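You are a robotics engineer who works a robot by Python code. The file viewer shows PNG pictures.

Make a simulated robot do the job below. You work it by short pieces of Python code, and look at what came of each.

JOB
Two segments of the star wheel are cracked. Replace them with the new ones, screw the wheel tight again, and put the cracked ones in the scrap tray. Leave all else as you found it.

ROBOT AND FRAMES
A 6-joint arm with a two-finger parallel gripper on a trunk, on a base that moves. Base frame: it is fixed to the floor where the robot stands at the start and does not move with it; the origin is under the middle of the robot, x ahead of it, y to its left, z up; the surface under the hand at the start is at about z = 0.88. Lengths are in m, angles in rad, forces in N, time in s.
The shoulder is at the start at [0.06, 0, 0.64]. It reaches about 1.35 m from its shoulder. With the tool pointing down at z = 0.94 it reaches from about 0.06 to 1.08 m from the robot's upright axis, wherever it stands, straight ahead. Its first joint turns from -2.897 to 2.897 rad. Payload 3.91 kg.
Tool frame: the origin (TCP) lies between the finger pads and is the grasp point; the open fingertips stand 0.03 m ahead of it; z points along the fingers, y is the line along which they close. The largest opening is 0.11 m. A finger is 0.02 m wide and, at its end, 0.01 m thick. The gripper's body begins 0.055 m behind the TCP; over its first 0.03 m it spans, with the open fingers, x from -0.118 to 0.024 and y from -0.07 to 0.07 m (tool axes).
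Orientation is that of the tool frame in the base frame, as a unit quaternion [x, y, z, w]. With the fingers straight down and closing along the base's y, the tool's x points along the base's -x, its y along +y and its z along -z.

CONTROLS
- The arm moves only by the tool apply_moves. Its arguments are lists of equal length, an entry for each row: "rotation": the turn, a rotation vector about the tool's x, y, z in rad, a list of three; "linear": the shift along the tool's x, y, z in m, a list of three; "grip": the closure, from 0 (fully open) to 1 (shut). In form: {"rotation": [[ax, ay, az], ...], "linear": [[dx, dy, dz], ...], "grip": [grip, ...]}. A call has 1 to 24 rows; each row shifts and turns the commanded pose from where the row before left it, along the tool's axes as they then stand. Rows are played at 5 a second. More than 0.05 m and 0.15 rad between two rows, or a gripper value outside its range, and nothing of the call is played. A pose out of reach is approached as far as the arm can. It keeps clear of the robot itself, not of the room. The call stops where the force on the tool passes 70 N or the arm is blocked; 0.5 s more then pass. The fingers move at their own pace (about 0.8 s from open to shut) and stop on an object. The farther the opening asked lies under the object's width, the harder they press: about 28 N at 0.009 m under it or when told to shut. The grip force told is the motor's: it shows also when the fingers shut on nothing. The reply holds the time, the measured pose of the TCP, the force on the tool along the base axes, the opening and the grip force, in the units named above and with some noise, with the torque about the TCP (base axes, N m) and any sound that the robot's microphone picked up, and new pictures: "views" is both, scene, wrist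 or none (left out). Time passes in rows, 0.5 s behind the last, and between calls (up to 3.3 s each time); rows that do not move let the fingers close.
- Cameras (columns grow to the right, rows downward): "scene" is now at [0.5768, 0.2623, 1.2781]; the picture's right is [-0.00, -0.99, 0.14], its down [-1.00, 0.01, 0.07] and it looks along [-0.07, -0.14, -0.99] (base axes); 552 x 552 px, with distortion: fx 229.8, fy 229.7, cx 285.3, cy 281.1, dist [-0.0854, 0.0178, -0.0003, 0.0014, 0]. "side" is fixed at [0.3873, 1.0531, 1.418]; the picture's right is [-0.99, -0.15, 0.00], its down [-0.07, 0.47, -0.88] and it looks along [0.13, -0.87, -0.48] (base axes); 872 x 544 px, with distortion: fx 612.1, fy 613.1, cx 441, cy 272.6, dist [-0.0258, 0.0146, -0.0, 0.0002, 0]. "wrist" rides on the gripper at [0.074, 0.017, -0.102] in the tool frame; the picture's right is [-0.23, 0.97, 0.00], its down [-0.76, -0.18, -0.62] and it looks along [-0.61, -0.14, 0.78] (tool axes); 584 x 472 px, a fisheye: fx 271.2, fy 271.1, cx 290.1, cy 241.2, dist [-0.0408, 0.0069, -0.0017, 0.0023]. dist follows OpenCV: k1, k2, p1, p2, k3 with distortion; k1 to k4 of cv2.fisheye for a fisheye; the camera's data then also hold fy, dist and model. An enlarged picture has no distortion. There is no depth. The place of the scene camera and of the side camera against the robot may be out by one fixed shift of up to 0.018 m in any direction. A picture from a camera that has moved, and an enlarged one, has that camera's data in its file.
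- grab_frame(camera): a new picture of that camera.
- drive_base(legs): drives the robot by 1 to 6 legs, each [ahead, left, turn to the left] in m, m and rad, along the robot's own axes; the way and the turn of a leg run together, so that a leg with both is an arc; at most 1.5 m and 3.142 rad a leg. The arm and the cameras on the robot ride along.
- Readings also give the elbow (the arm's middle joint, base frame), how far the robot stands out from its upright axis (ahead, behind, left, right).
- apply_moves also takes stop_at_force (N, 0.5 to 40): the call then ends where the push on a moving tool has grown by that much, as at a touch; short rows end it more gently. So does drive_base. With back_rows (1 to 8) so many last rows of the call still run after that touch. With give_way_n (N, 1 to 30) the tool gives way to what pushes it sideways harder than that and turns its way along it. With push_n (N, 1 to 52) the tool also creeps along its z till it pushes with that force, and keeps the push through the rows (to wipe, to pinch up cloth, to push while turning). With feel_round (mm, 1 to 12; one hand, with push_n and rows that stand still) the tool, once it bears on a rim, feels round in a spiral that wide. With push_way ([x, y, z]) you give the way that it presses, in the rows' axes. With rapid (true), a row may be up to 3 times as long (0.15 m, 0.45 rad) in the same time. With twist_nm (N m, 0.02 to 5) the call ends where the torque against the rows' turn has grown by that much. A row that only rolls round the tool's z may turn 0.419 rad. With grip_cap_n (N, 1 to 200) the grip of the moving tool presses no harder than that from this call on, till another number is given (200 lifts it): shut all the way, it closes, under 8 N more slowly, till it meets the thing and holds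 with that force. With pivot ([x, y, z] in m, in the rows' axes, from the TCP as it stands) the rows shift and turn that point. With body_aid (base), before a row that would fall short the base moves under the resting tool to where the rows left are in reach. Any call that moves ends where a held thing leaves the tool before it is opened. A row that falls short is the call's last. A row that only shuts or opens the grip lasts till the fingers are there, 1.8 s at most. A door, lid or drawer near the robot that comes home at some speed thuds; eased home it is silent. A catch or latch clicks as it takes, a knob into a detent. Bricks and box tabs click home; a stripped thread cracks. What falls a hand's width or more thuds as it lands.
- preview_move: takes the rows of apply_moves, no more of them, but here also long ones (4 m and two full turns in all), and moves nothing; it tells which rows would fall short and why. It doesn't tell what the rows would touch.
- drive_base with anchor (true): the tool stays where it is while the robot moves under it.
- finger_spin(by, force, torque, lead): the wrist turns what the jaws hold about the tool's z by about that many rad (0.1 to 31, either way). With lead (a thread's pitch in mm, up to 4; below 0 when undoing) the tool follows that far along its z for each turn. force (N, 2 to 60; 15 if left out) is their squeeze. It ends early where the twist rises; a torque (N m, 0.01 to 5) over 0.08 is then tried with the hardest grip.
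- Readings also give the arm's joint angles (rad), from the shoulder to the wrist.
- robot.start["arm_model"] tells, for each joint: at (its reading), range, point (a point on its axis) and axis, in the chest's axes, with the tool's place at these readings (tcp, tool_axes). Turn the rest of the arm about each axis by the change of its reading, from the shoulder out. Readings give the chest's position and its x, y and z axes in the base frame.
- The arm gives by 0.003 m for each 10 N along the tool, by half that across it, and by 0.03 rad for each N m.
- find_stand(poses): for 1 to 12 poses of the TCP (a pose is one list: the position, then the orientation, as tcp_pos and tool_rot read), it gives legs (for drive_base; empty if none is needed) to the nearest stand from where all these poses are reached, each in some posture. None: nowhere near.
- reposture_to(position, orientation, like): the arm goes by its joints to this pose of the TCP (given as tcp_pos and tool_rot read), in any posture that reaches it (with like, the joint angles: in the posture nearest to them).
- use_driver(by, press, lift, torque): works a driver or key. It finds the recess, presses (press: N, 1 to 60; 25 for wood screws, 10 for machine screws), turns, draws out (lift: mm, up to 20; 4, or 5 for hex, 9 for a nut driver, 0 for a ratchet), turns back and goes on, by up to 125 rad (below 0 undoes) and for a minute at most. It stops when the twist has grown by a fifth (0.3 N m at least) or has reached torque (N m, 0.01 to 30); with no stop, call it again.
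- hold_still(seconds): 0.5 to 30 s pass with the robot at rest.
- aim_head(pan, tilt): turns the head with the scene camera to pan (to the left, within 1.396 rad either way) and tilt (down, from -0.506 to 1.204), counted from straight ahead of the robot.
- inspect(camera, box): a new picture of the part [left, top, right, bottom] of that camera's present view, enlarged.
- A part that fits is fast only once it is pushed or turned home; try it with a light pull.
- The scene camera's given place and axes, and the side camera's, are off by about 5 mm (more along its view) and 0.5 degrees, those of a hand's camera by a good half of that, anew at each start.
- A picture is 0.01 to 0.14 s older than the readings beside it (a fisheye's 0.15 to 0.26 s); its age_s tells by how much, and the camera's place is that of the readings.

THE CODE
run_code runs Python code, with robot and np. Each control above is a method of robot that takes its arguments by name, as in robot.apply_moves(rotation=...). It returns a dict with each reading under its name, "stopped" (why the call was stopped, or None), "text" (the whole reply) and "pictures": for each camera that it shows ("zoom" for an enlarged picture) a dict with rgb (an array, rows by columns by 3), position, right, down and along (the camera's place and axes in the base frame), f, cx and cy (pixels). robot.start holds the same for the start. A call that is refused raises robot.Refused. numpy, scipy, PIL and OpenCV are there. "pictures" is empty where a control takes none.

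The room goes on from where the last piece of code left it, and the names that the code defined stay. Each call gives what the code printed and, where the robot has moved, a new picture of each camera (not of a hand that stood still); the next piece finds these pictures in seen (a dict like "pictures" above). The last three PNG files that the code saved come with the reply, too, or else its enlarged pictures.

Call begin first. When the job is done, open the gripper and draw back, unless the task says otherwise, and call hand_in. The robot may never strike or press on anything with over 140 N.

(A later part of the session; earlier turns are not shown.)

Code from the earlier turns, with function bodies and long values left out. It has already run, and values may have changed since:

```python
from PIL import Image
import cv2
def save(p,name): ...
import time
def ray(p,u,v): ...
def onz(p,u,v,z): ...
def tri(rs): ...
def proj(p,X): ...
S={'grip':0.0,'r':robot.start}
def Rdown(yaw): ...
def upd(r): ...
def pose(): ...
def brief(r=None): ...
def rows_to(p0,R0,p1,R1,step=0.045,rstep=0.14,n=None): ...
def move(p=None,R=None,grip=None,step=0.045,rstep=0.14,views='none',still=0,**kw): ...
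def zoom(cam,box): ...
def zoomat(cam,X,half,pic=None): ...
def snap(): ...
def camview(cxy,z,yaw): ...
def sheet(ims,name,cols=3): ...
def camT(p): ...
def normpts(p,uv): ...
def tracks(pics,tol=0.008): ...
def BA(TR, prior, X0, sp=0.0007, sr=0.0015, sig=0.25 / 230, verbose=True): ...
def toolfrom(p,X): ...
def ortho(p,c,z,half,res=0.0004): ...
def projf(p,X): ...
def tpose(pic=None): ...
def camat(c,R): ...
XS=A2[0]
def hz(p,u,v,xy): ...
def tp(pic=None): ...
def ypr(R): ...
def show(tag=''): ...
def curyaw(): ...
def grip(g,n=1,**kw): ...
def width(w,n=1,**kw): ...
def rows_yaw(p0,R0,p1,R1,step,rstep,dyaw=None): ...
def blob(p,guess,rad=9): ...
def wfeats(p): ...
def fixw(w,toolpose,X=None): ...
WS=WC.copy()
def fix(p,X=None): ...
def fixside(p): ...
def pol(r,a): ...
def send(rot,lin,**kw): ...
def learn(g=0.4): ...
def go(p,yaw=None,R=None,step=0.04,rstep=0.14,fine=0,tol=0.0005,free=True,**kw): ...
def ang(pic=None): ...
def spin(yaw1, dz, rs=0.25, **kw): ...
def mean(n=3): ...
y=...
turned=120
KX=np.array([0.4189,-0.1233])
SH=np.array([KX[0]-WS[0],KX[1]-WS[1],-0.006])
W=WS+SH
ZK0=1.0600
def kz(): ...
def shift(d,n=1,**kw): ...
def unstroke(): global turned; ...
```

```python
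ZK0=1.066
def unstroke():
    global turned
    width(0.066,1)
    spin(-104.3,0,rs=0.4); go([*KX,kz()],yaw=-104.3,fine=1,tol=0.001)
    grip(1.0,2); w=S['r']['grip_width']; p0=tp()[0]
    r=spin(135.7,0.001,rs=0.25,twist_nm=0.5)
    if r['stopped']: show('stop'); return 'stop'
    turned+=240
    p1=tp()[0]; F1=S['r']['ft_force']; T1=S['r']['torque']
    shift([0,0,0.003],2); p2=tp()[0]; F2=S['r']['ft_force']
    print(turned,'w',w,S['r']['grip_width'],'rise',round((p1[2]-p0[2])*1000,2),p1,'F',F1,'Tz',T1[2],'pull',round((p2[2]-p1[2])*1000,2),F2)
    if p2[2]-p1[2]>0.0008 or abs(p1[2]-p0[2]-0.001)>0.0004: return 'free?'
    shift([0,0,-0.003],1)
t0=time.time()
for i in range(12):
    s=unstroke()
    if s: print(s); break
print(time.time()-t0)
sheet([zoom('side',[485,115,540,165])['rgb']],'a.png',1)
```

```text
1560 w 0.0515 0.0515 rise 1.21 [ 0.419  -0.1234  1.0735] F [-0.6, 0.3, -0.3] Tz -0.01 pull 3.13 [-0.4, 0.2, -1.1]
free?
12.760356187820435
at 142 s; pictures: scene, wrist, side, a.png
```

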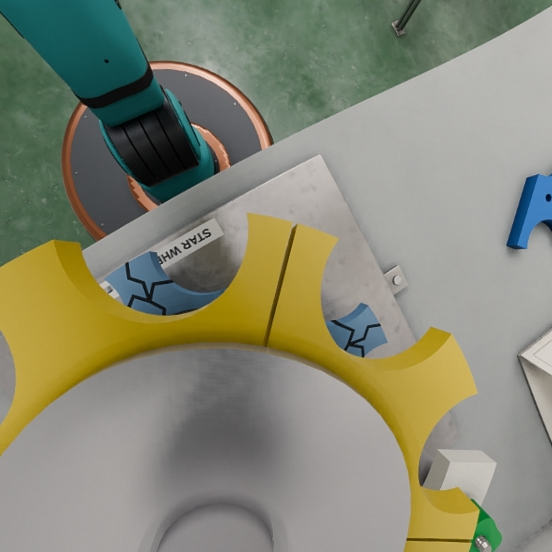

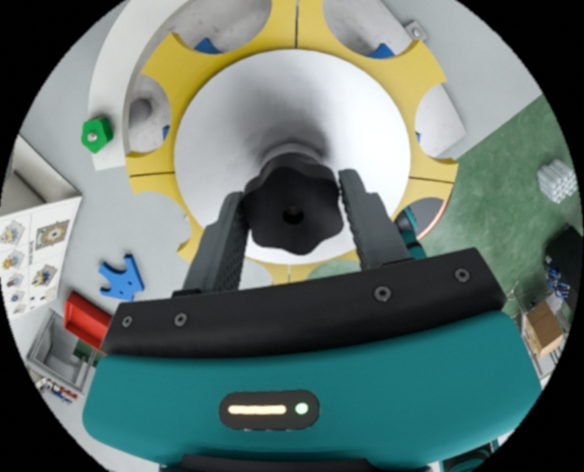

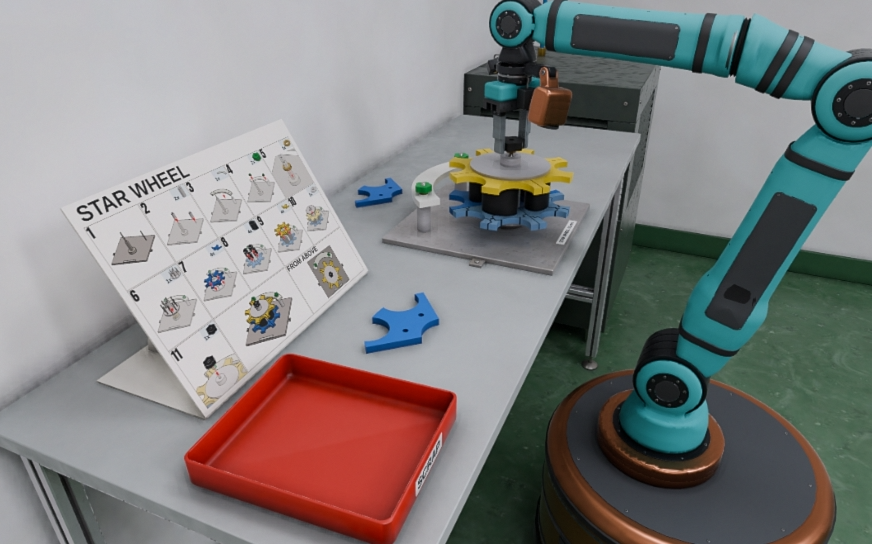

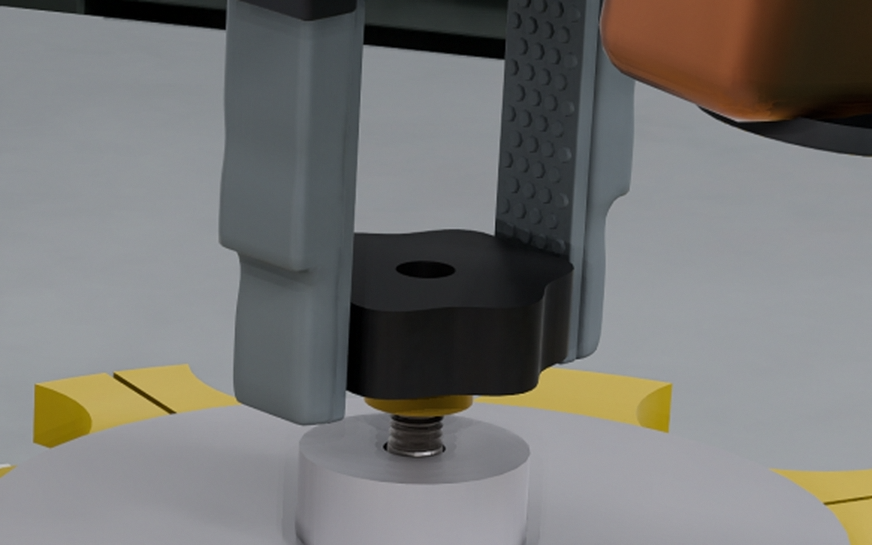

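```python
REC={}
def grabs():
    return {c:robot.grab_frame(camera=c)['pictures'][c] for c in ('scene','wrist')}
go([*KX,1.11],step=0.005,stop_at_force=5); show()
g=grabs(); g['zw']=zoom('wrist',[220,140,380,280]); REC['knob']=g
go([*KX,1.16]); 
go([0.40,-0.30,1.16],yaw=15.7); go([0.36,-0.48,1.16],yaw=15.7); show()
s=fix(grabs()['scene'])
def gridview(s,c,z,half,res,name):
    o=ortho(s,c,z,half,res).copy(); n=o.shape[0]
    for x in np.arange(np.ceil((c[0]-half)*10)/10,c[0]+half,0.1):
        v=int((c[0]-x)/res+n/2); cv2.line(o,(0,v),(n,v),(255,255,0),1); cv2.putText(o,'%.1f'%x,(2,v-2),0,0.5,(255,0,0),1)
    for y in np.arange(np.ceil((c[1]-half)*10)/10,c[1]+half,0.1):
        u=int((c[1]-y)/res+n/2); cv2.line(o,(u,0),(u,n),(255,255,0),1); cv2.putText(o,'%.1f'%y,(u+2,14),0,0.5,(255,0,0),1)
    Image.fromarray(o).save(name)
gridview(s,(0.45,-0.55),0.878,0.4,0.001,'a.png')
```

```text
p [ 0.4195 -0.1234  1.1121] rpy [  0.06  -0.04 135.36] F [0.6, -0.5, -0.1] T [0.02, 0.03, -0.02] w 0.0515 gf 28.6  
 p [ 0.3601 -0.4801  1.1604] rpy [ 0.18 -0.05 15.82] F [0.5, -0.1, -0.5] T [0.04, 0.01, 0.01] w 0.0515 gf 28.1
at 152 s; pictures: scene, wrist, side, a.png
```

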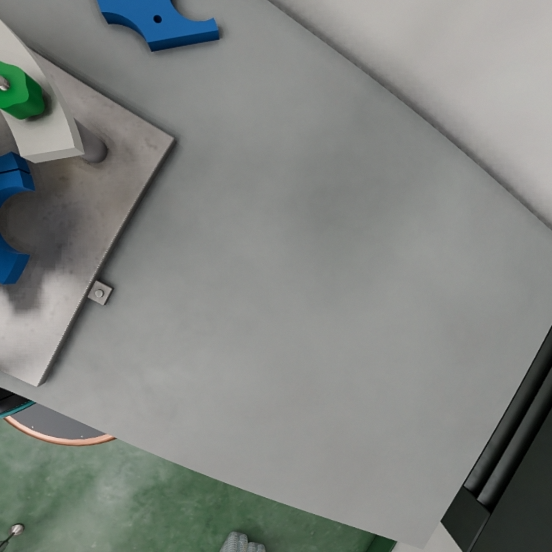

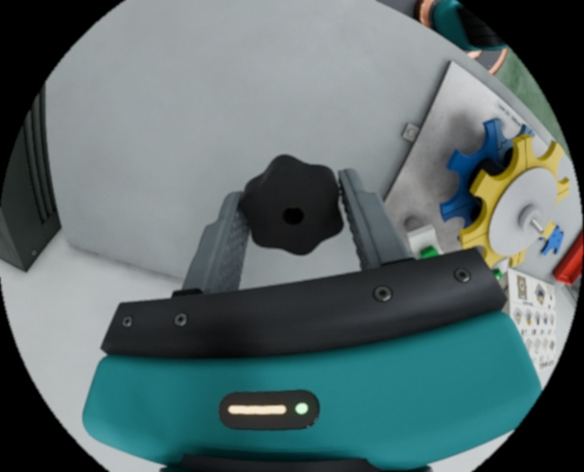

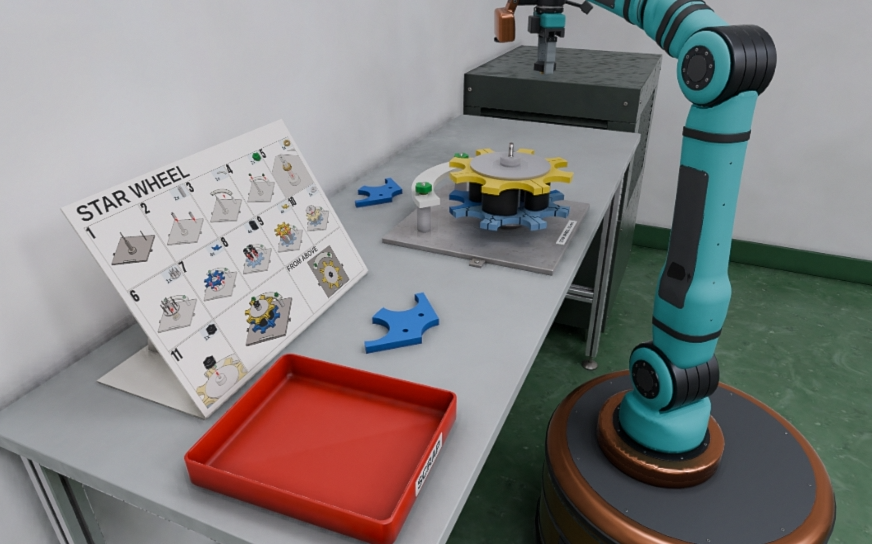

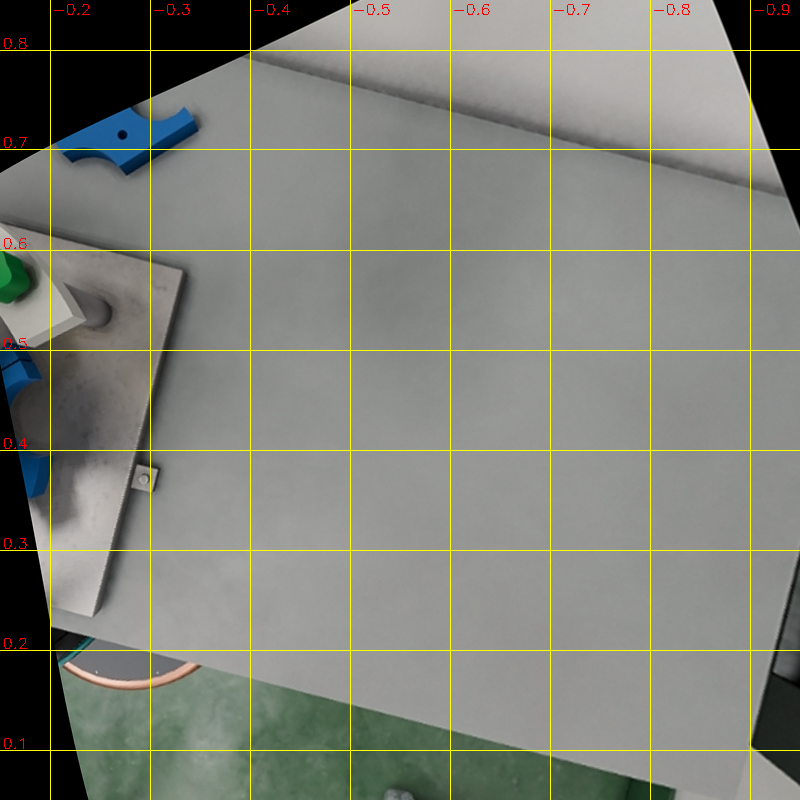

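```python
def setdown(xy,yaw,z_start,z_min,f=2.5,R=None):
    go([*xy,z_start],yaw=yaw,R=R,fine=2); 
    r=go([*xy,z_min],yaw=yaw,R=R,step=0.0015,stop_at_force=f,free=False)
    return show('down')
go([0.25,-0.68,1.10],yaw=15.7)
p,R=setdown((0.25,-0.68),15.7,0.928,0.900)
print(mean())
save(zoom('wrist',[220,140,380,280]),'a.png')
```

```text
down p [ 0.2492 -0.6805  0.9134] rpy [ 0.19  0.02 15.74] F [-0.5, 0.5, -1.0] T [0.03, -0.01, 0.03] w 0.0515 gf 28.0 stopped in row 12: the force on the tool changed by as much as was asked; the commanded pose now lies on the row's line, as far along as the tool got 
[ 0.12  0.04 -0.04]
at 160 s; pictures: scene, wrist, side, a.png
```

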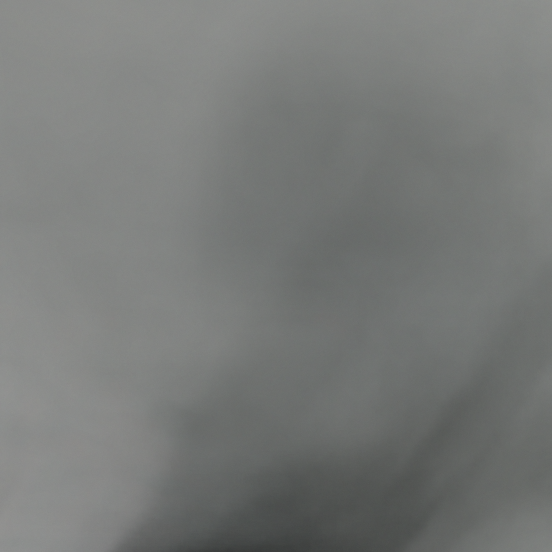

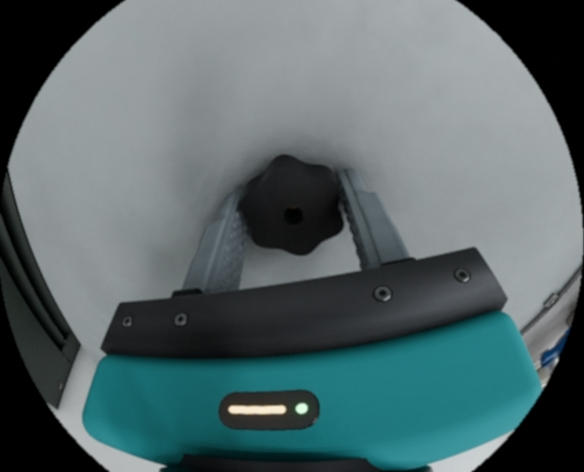

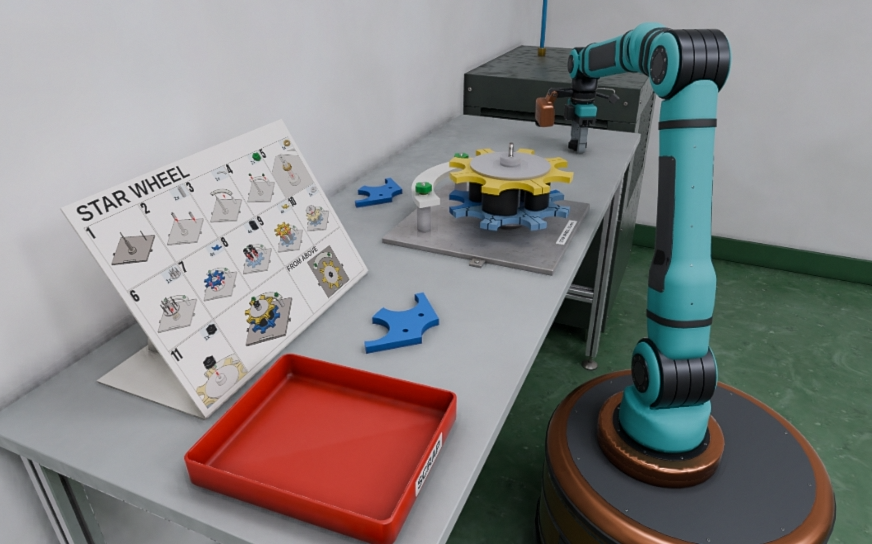

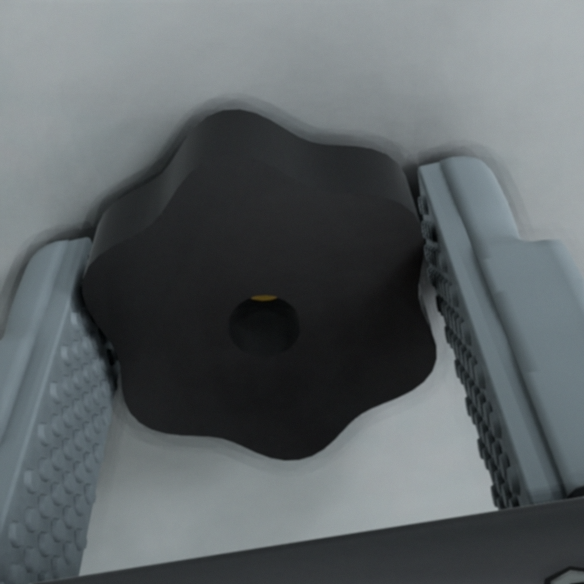

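```python
REC['knob_at']=tp()
width(0.058,1); width(0.075,1); show()
p=S['cmd'][0]; go([p[0],p[1],0.96],step=0.015); save(zoom('wrist',[200,80,380,260]),'a.png')
go([p[0],p[1],1.14]); go([*KX,1.14],yaw=15.7)
go([*KX,1.075],fine=1); go([*KX,1.050],step=0.005,stop_at_force=5,fine=2); show()
width(0.05,1); grip(1.0,2); show(); print(mean())
REC['disc_from']=tp()
```

```text
p [ 0.2491 -0.6806  0.9133] rpy [-0.21  0.08 15.75] F [0.4, -0.3, -0.3] T [-0.03, 0.01, -0.01] w 0.0752 gf 0.1  
 p [ 0.4185 -0.1231  1.0496] rpy [-0.19 -0.28 15.76] F [0.3, -0.2, 0.4] T [0.01, 0.01, 0.02] w 0.0752 gf 0.0  
 p [ 0.4184 -0.1228  1.0496] rpy [-0.16 -0.22 15.77] F [-0.5, 1.3, -0.7] T [-0.02, -0.05, 0.01] w 0.0414 gf 27.9  
[-0.67  0.92  0.43]
at 174 s; pictures: scene, wrist, side, a.png
```

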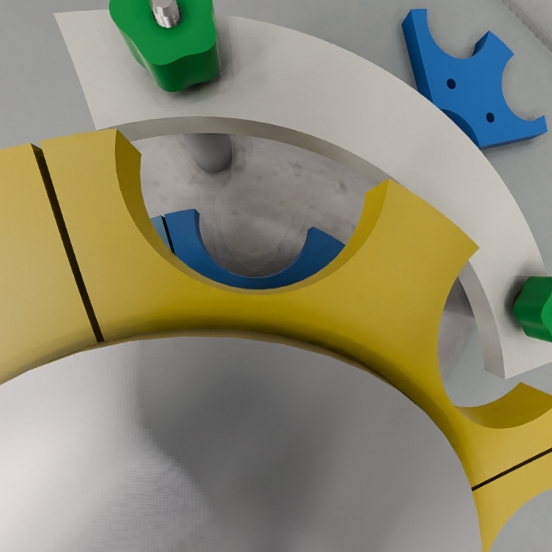

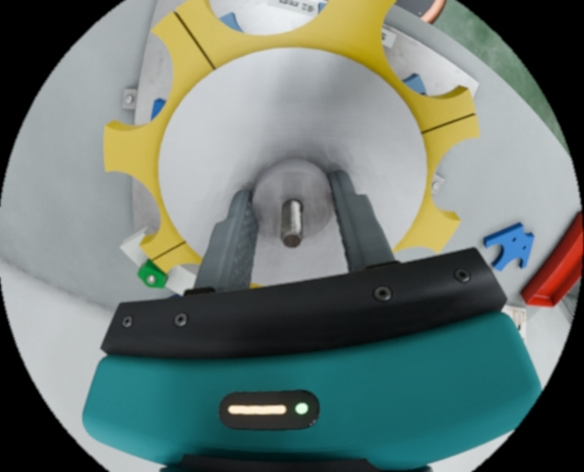

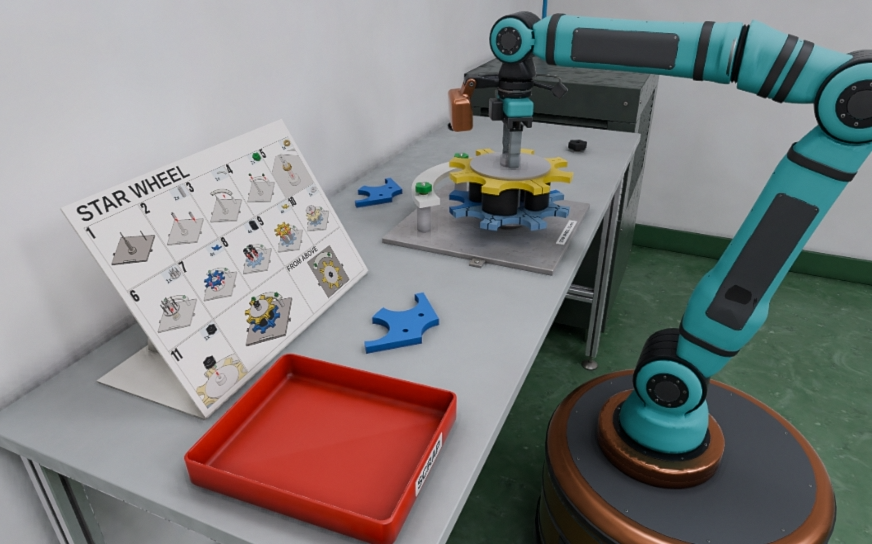

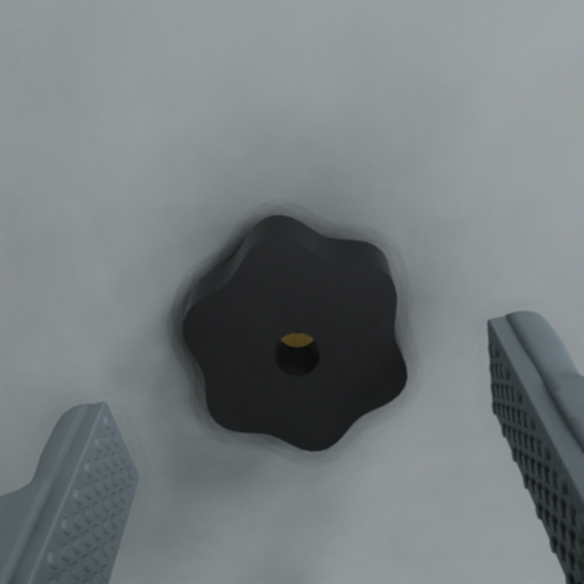

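```python
g=grabs(); g['zw']=zoom('wrist',[220,140,380,280]); REC['disc0']=g
xy=REC['disc_from'][0][:2]
r=go([*KX,1.060],step=0.002,stop_at_force=10); show()
if not r['stopped']:
    r=go([*KX,1.115],step=0.004,stop_at_force=8); show(); print(mean())
g=grabs(); g['zw']=zoom('wrist',[220,140,380,280]); REC['disc']=g
save(zoom('side',[440,100,580,200]),'a.png')
```

```text
p [ 0.4193 -0.1237  1.0594] rpy [-0.1  -0.1  15.76] F [-2.6, -0.1, -4.2] T [-0.03, 0.08, 0.0] w 0.0414 gf 27.3  
 p [ 0.4186 -0.1242  1.1148] rpy [-0.15 -0.17 15.77] F [0.4, 0.2, -4.2] T [0.0, 0.0, 0.01] w 0.0414 gf 27.6  
[ 0.15 -0.23 -3.37]
at 180 s; pictures: scene, wrist, side, a.png
```

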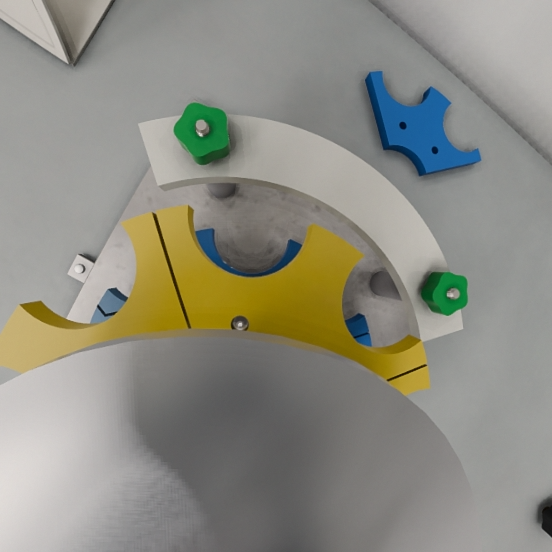

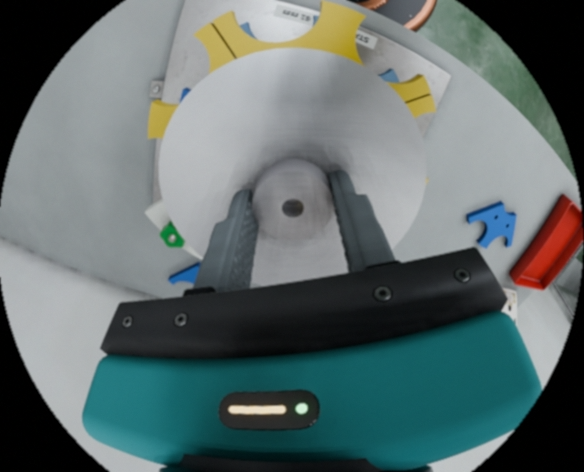

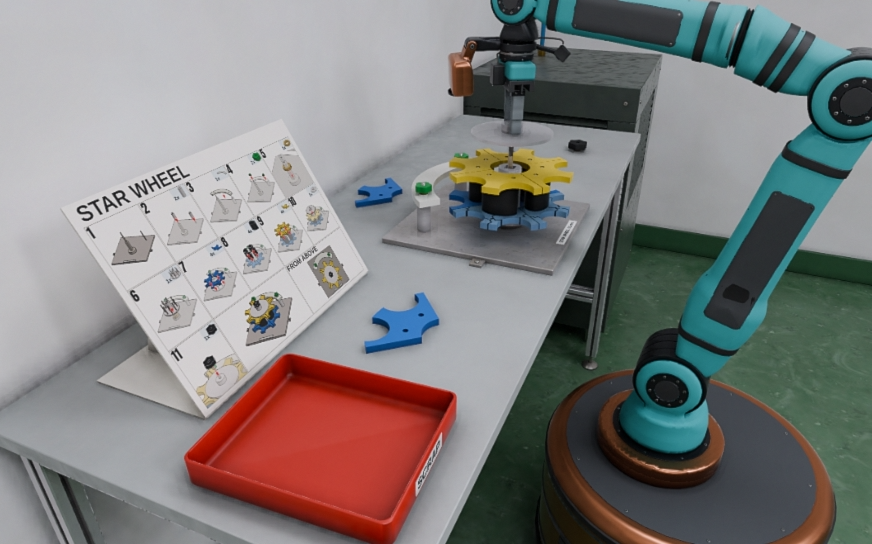

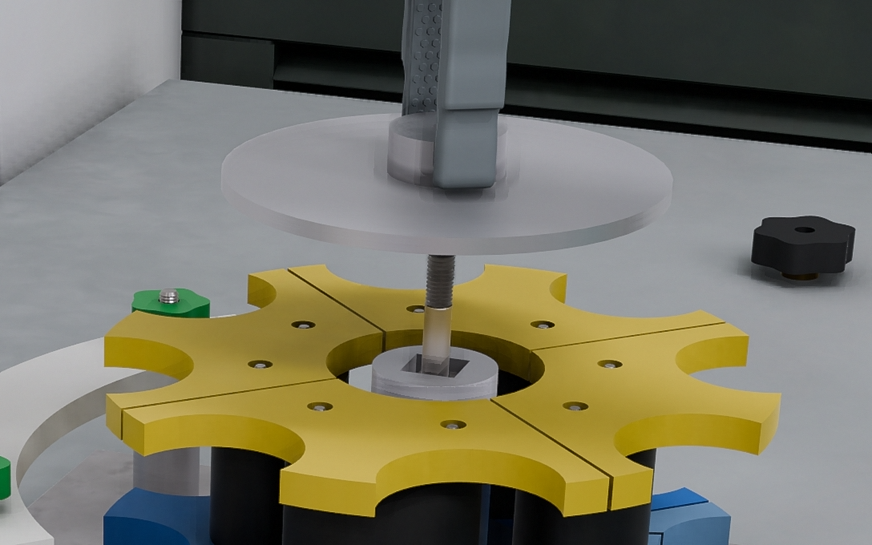

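```python
go([*KX,1.14]); go([0.46,-0.70,1.14],yaw=15.7,step=0.03)
p,R=setdown((0.46,-0.70),15.7,0.932,0.905,f=3.5)
print(mean())
REC['disc_at']=tp()
width(0.048,1); width(0.07,1)
p=S['cmd'][0]; go([p[0],p[1],0.97],step=0.015); go([p[0],p[1],1.16])
def look(cxy,z,yaw,X,half):
    R=Rdown(np.radians(yaw)); off=R.apply(XS[0])+SH
    go([cxy[0]-off[0],cxy[1]-off[1],z],yaw=yaw)
    g=grabs(); g['s']=fix(g['scene']); g['w']=fixw(g['wrist'],tp(g['scene']))
    u,v=projf(g['s'],X)[0]
    g['z']=fix(zoom('scene',[max(0,u-half),max(0,v-half),min(552,u+half),min(552,v+half)]))
    return g
L1=look(KX,1.16,0,[*KX,1.01],175)
sheet([ortho(L1['z'],KX,1.010,0.13,0.00025)],'a.png',1)
```

```text
down p [ 0.4592 -0.6996  0.9178] rpy [-0.07  0.01 15.91] F [0.1, -0.2, -3.9] T [-0.04, -0.02, -0.01] w 0.0414 gf 27.5 stopped in row 14: the force on the tool changed by as much as was asked; the commanded pose now lies on the row's line, as far along as the tool got 
[-0.05  0.25 -3.75]
at 201 s; pictures: scene, wrist, side, a.png
```

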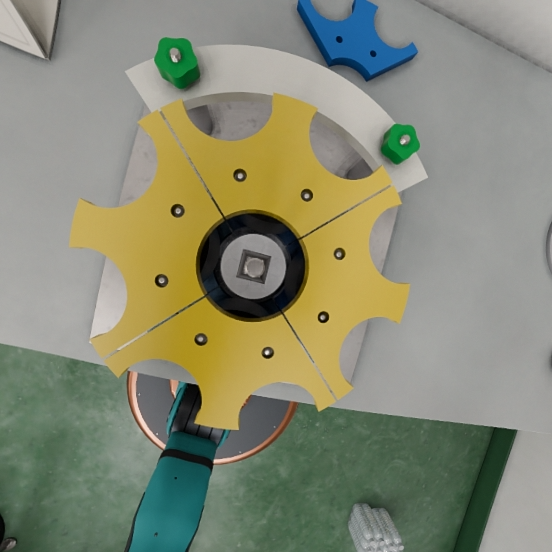

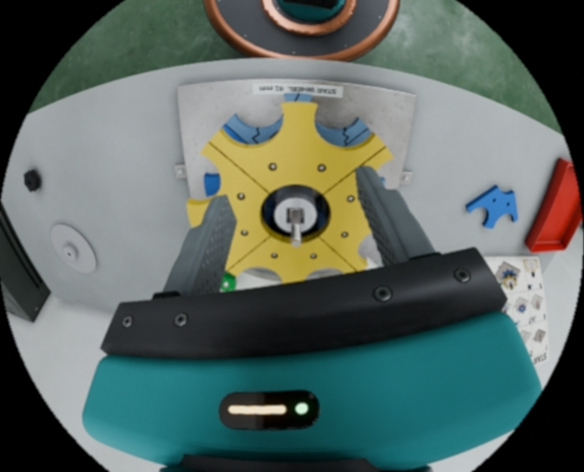

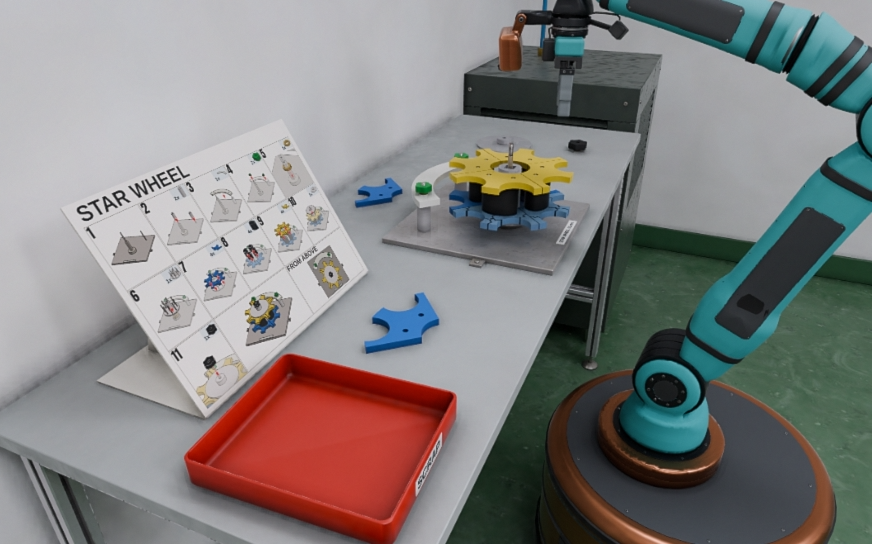

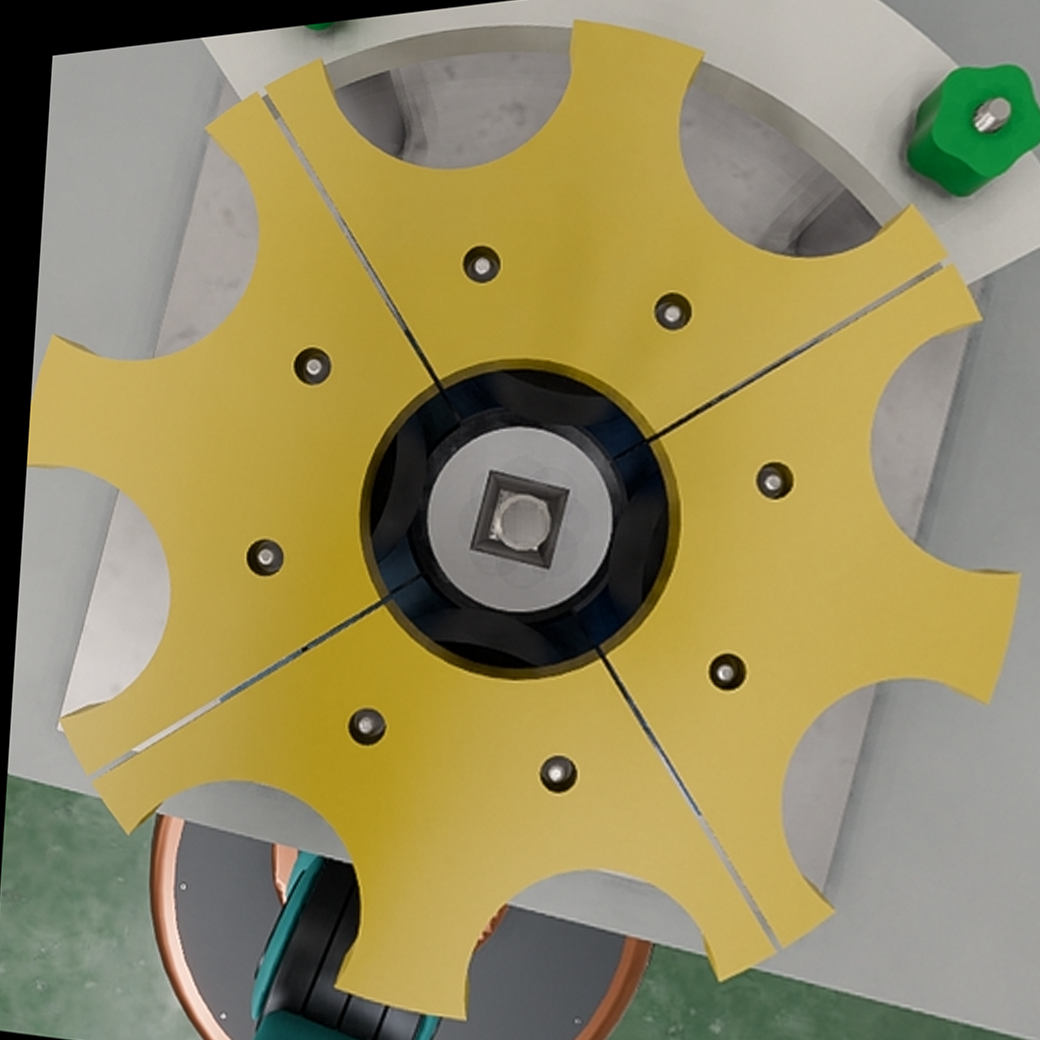

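```python
L2=look(KX+[0.0,0.07],1.16,0,[*KX,1.01],160)
L3=look(KX+[0.05,-0.06],1.16,0,[*KX,1.01],160)
def o2w(c,half,res,u,v):
    n=int(2*half/res); return np.stack([c[0]-(np.array(v)-n/2+0.5)*res,c[1]-(np.array(u)-n/2+0.5)*res],-1)
def circfit(P):
    A=np.c_[2*P,np.ones(len(P))]; k=np.linalg.lstsq(A,(P**2).sum(1),rcond=None)[0]; return k[:2],np.sqrt(k[2]+k[0]**2+k[1]**2)
def hole(pic,xy,z,half=0.009,res=0.0001,chan=0):
    o=ortho(pic,xy,z,half,res).astype(float); g=cv2.GaussianBlur(o[...,chan],(0,0),1.5)
    bg=np.median(np.r_[g[0],g[-1],g[:,0],g[:,-1]]); th=(bg+np.percentile(g,8))/2
    cs=cv2.findContours((g<th).astype(np.uint8),cv2.RETR_EXTERNAL,cv2.CHAIN_APPROX_NONE)[0]
    cn=max(cs,key=cv2.contourArea)[:,0].astype(float)
    return circfit(o2w(xy,half,res,cn[:,0],cn[:,1]))
HY=[]
for a in 76+22.5+45*np.arange(8):
    rs=[]
    for L in (L1,L2,L3):
        c,r=hole(L['z'],pol(0.0645,a),1.010); o=L['z']['position']; w=np.array([*c,1.010])-o; rs.append((o,w/np.linalg.norm(w)))
    x,e=tri(rs); HY.append(x); d=x[:2]-KX
    print(x,np.round(np.array(e)*1000,2),'r',round(r*1000,2),'R',round(np.hypot(*d)*1000,2),'ang',round(np.degrees(np.arctan2(d[1],d[0])),2))
HY=np.array(HY); print(HY.mean(0))
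```

```text
[ 0.4094 -0.06    1.011 ] [0.06 0.05 0.11] r 4.53 R 64.02 ang 98.49
[ 0.3674 -0.0853  1.011 ] [0.06 0.06 0.12] r 4.53 R 63.99 ang 143.56
[ 0.3557 -0.1329  1.0111] [0.07 0.05 0.11] r 4.56 R 63.95 ang -171.4
[ 0.3811 -0.1748  1.0111] [0.08 0.05 0.11] r 4.54 R 63.93 ang -126.29
[ 0.4286 -0.1866  1.0111] [0.06 0.07 0.12] r 4.59 R 64.04 ang -81.27
[ 0.4706 -0.1613  1.0112] [0.05 0.06 0.1 ] r 4.6 R 64.15 ang -36.3
[ 0.4824 -0.1138  1.0111] [0.03 0.09 0.12] r 4.58 R 64.18 ang 8.55
[ 0.457  -0.0717  1.0111] [0.04 0.12 0.15] r 4.55 R 64.13 ang 53.5
[ 0.419  -0.1233  1.0111]
at 204 s; pictures: scene, wrist, side, 381_zoom.png, 386_zoom.png
```

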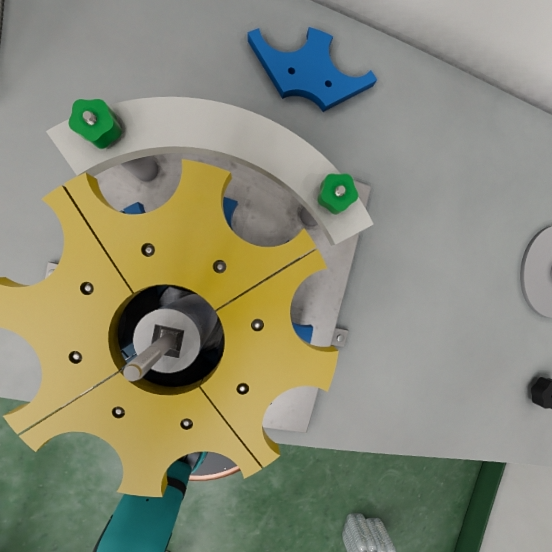

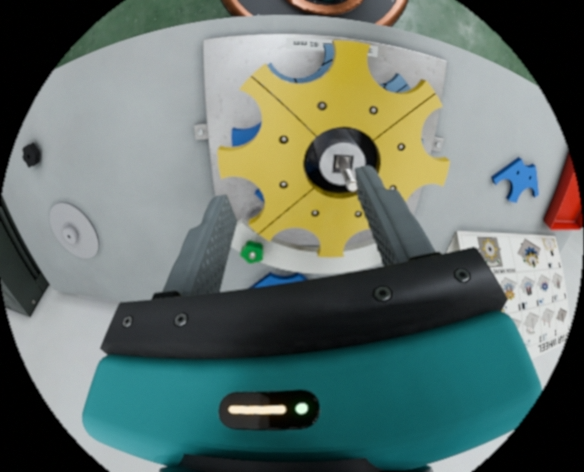

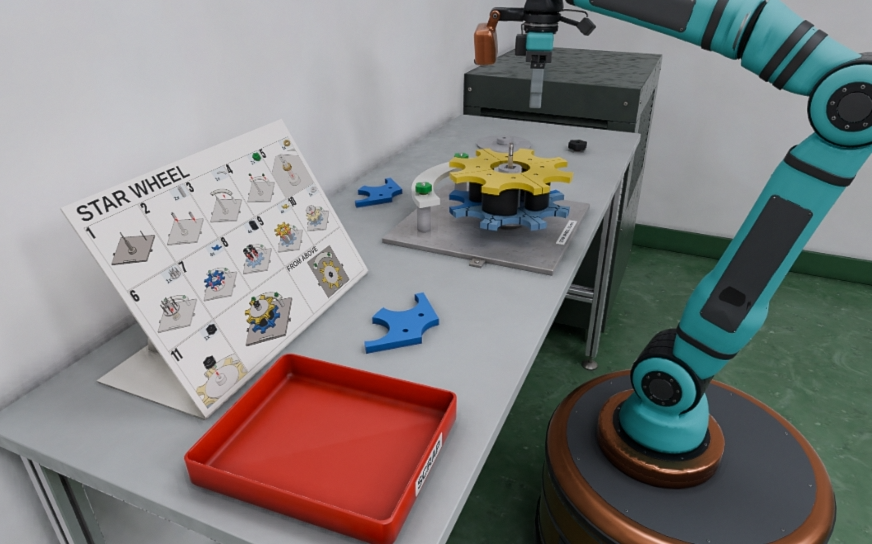

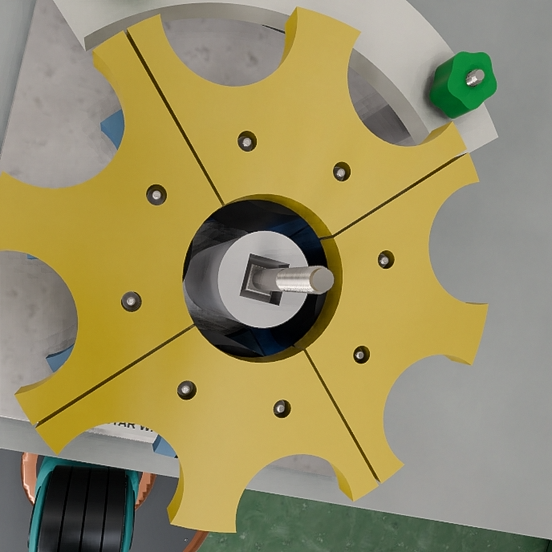

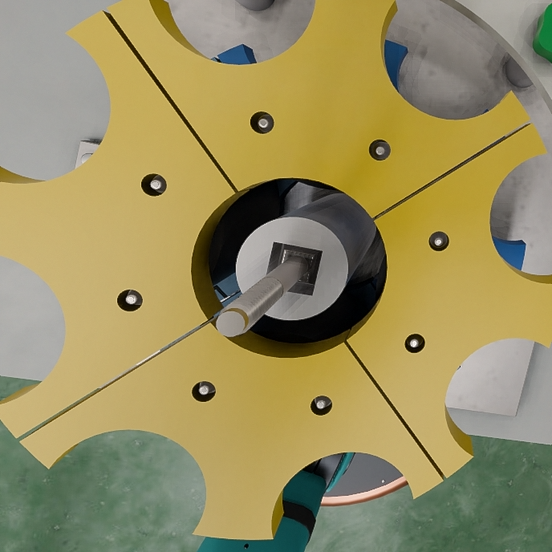

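```python
KX=np.array([0.4190,-0.1233]); W[:2]=KX; ZY=1.011
half,res=0.13,0.00025
o=ortho(L1['z'],KX,ZY,half,res).astype(float)
m=((o[...,0]+o[...,1])/2-o[...,2]>45).astype(np.uint8)
m=cv2.morphologyEx(m,cv2.MORPH_CLOSE,np.ones((11,11),np.uint8))
cn=max(cv2.findContours(m,cv2.RETR_EXTERNAL,cv2.CHAIN_APPROX_NONE)[0],key=len)[:,0].astype(float)
Pw=o2w(KX,half,res,cn[:,0],cn[:,1])
for a in 76.1+22.5+45*np.arange(8):
    c0=pol(0.12,a); sel=(np.linalg.norm(Pw-c0,axis=1)<0.04)&(np.linalg.norm(Pw-KX,axis=1)<0.105)
    c,r=circfit(Pw[sel]); d=c-KX; print(round(a,1),np.hypot(*d),np.degrees(np.arctan2(d[1],d[0]))%360,r)
print(np.percentile(np.linalg.norm(Pw-KX,axis=1),[80,90,97]))
# segment frame view
def segview(pic,c,ang,z,res=0.0002,x0=0.02,x1=0.14,hy=0.11):
    xs=np.arange(x1,x0,-res); ys=np.arange(hy,-hy,-res); X,Y=np.meshgrid(xs,ys,indexing='ij')
    ca,sa=np.cos(np.radians(ang)),np.sin(np.radians(ang))
    Pp=np.stack([c[0]+ca*X-sa*Y,c[1]+sa*X+ca*Y,np.full_like(X,z)],-1).reshape(-1,3)
    uv=projf(pic,Pp).astype(np.float32).reshape(*X.shape,2)
    return cv2.remap(pic['rgb'].astype(np.uint8),uv[...,0],uv[...,1],cv2.INTER_CUBIC)
v=segview(L1['z'],KX,76.1,ZY).copy()
for x in np.arange(0.03,0.14,0.01):
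    r=int((0.14-x)/0.0002); cv2.line(v,(0,r),(1100,r),(255,0,0),1); cv2.putText(v,'%.2f'%x,(2,r-2),0,0.5,(255,0,0),1)
Image.fromarray(v).save('a.png')
```

```text
98.6 0.1201527777302437 98.57959509894212 0.0319941937451038
143.6 0.11999520970020733 143.508644254078 0.03170578896383558
188.6 0.11739675325890805 188.9302049287422 0.0293805015343212
233.6 0.1201213322341358 233.62589430112473 0.03186467861965093
278.6 0.12019219946311864 278.66079204929883 0.03181305420558897
323.6 0.12017684844798561 323.66419507310394 0.03171049908570042
368.6 0.1200801690204136 8.568500121875823 0.03169508947276334
413.6 0.12015804675345122 53.59729705154383 0.03189435649671507
[0.1249 0.1252 0.1428]
at 204 s; pictures: a.png
```

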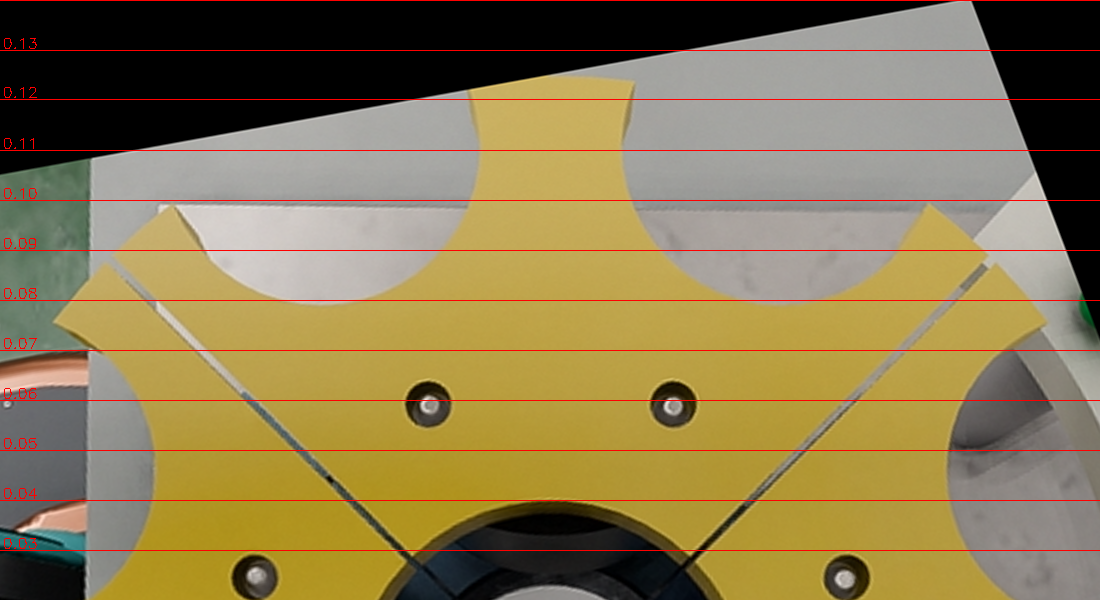

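```python
def toolview(pic,T,plane='xz',off=0.0,res=0.0004):
    p,R=T; a=np.arange(-0.16,0.16,res); zs_=np.arange(-0.22,0.05,res); Z,A=np.meshgrid(zs_,a,indexing='ij')
    L=np.stack([A,np.full_like(A,off),Z],-1) if plane=='xz' else np.stack([np.full_like(A,off),A,Z],-1)
    uv=projf(pic,p+R.apply(L.reshape(-1,3))).astype(np.float32).reshape(*A.shape,2)
    v=cv2.remap(pic['rgb'].astype(np.uint8),uv[...,0],uv[...,1],cv2.INTER_CUBIC)
    for x in np.arange(-0.14,0.15,0.02):
        u=int((x+0.16)/res); cv2.line(v,(u,0),(u,v.shape[0]),(255,255,0),1); cv2.putText(v,'%d'%round(x*1000),(u+1,12),0,0.4,(255,0,0),1)
    for z in np.arange(-0.2,0.05,0.02):
        u=int((z+0.22)/res); cv2.line(v,(0,u),(v.shape[1],u),(255,255,0),1); cv2.putText(v,'%d'%round(z*1000),(1,u-2),0,0.4,(255,0,0),1)
    return v
width(0.05,1)
ims=[]
for yaw,pl,off in ((0,'xz',0.017),(90,'yz',0.085)):
    go([0.42,0.12,1.16],yaw=yaw); go([0.42,0.12,1.06],yaw=yaw); T=tp()
    f=fixside(robot.grab_frame(camera='side')['pictures']['side']); u,v=projf(f,T[0]+[0,0,0.09])[0]
    ims.append(toolview(fixside(zoom('side',[u-115,max(0,v-100),u+115,v+100])),T,pl,off))
sheet(ims,'a.png',2)
```

```text
at 212 s; pictures: scene, wrist, side, a.png
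```

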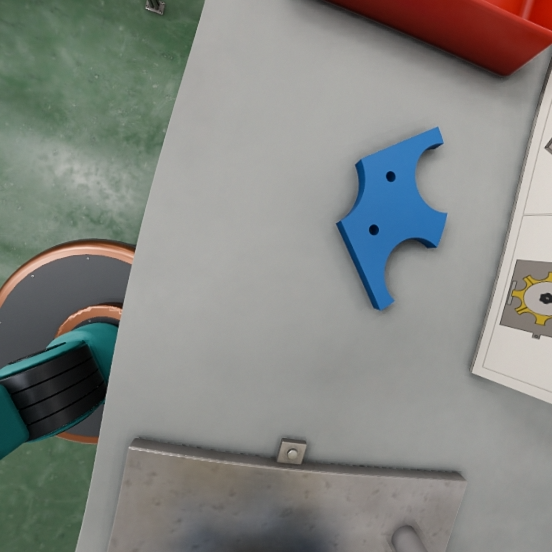

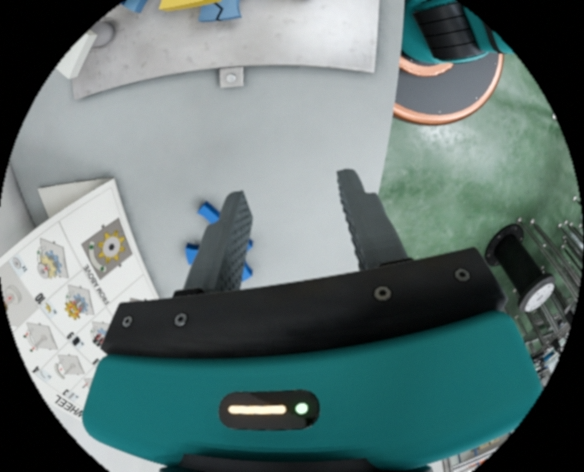

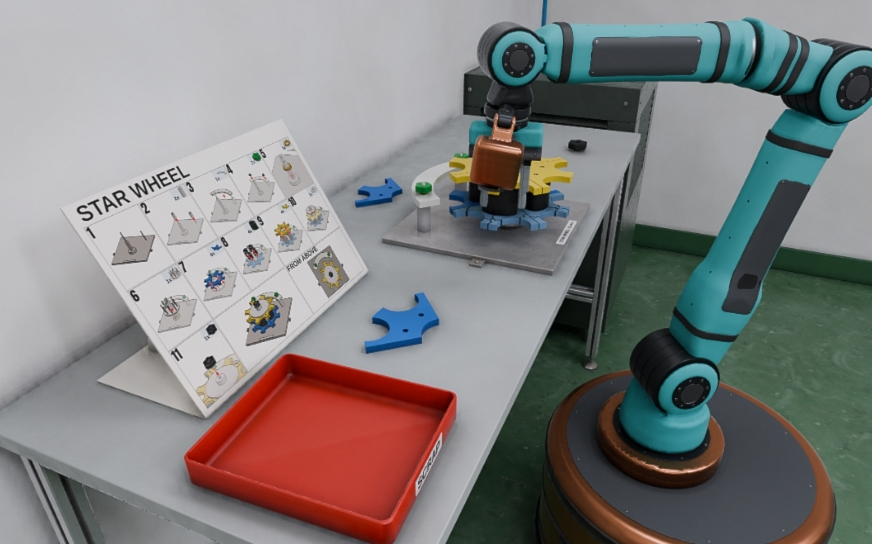

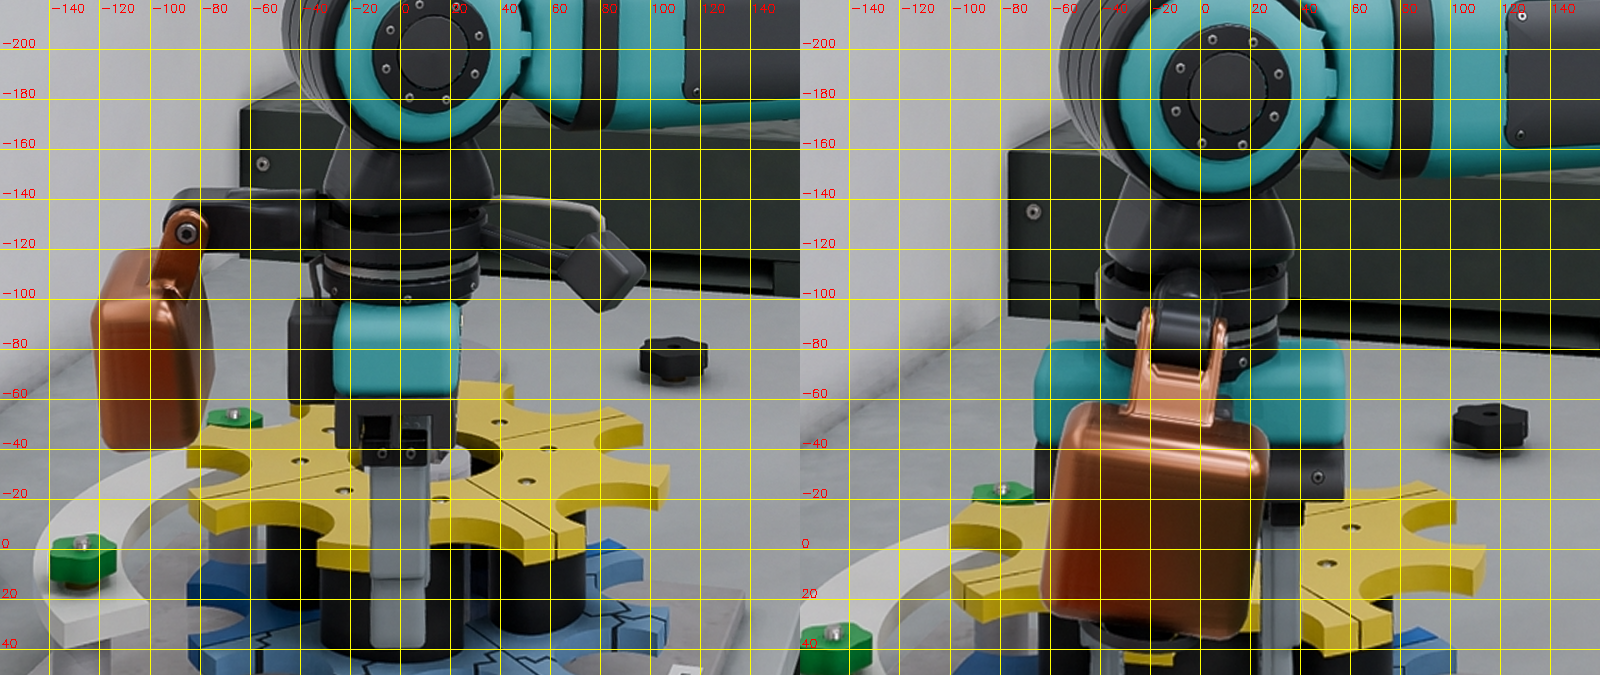

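```python
def preview(p,yaw):
    p0,R0=S['cmd']; dy=np.radians(yaw)-curyaw()
    rot,lin=rows_yaw(p0,R0,np.array(p,float),Rdown(np.radians(yaw)),0.2,0.4,dy)
    return robot.preview_move(rotation=rot,linear=lin,grip=[S['grip']]*len(rot))['text']
RG=0.1109; AA,AB=76.07,166.12
print(preview([*pol(RG,AB),1.10],AB)); print('--'); print(preview([*pol(RG,AB),1.10],AB-360)); print('--'); print(preview([*pol(RG,AA),0.958],AA))
```

```text
would fall short: row 4 (row 4: joint 6 at its end (1 is at the shoulder); short by 0.028 m and 0.14 rad; another posture of the arm reaches the last pose; with body_aid the robot looks for a place from which the rows are in reach)
--
every row is in reach
--
every row is in reach
at 212 s; pictures: scene, wrist, side
```

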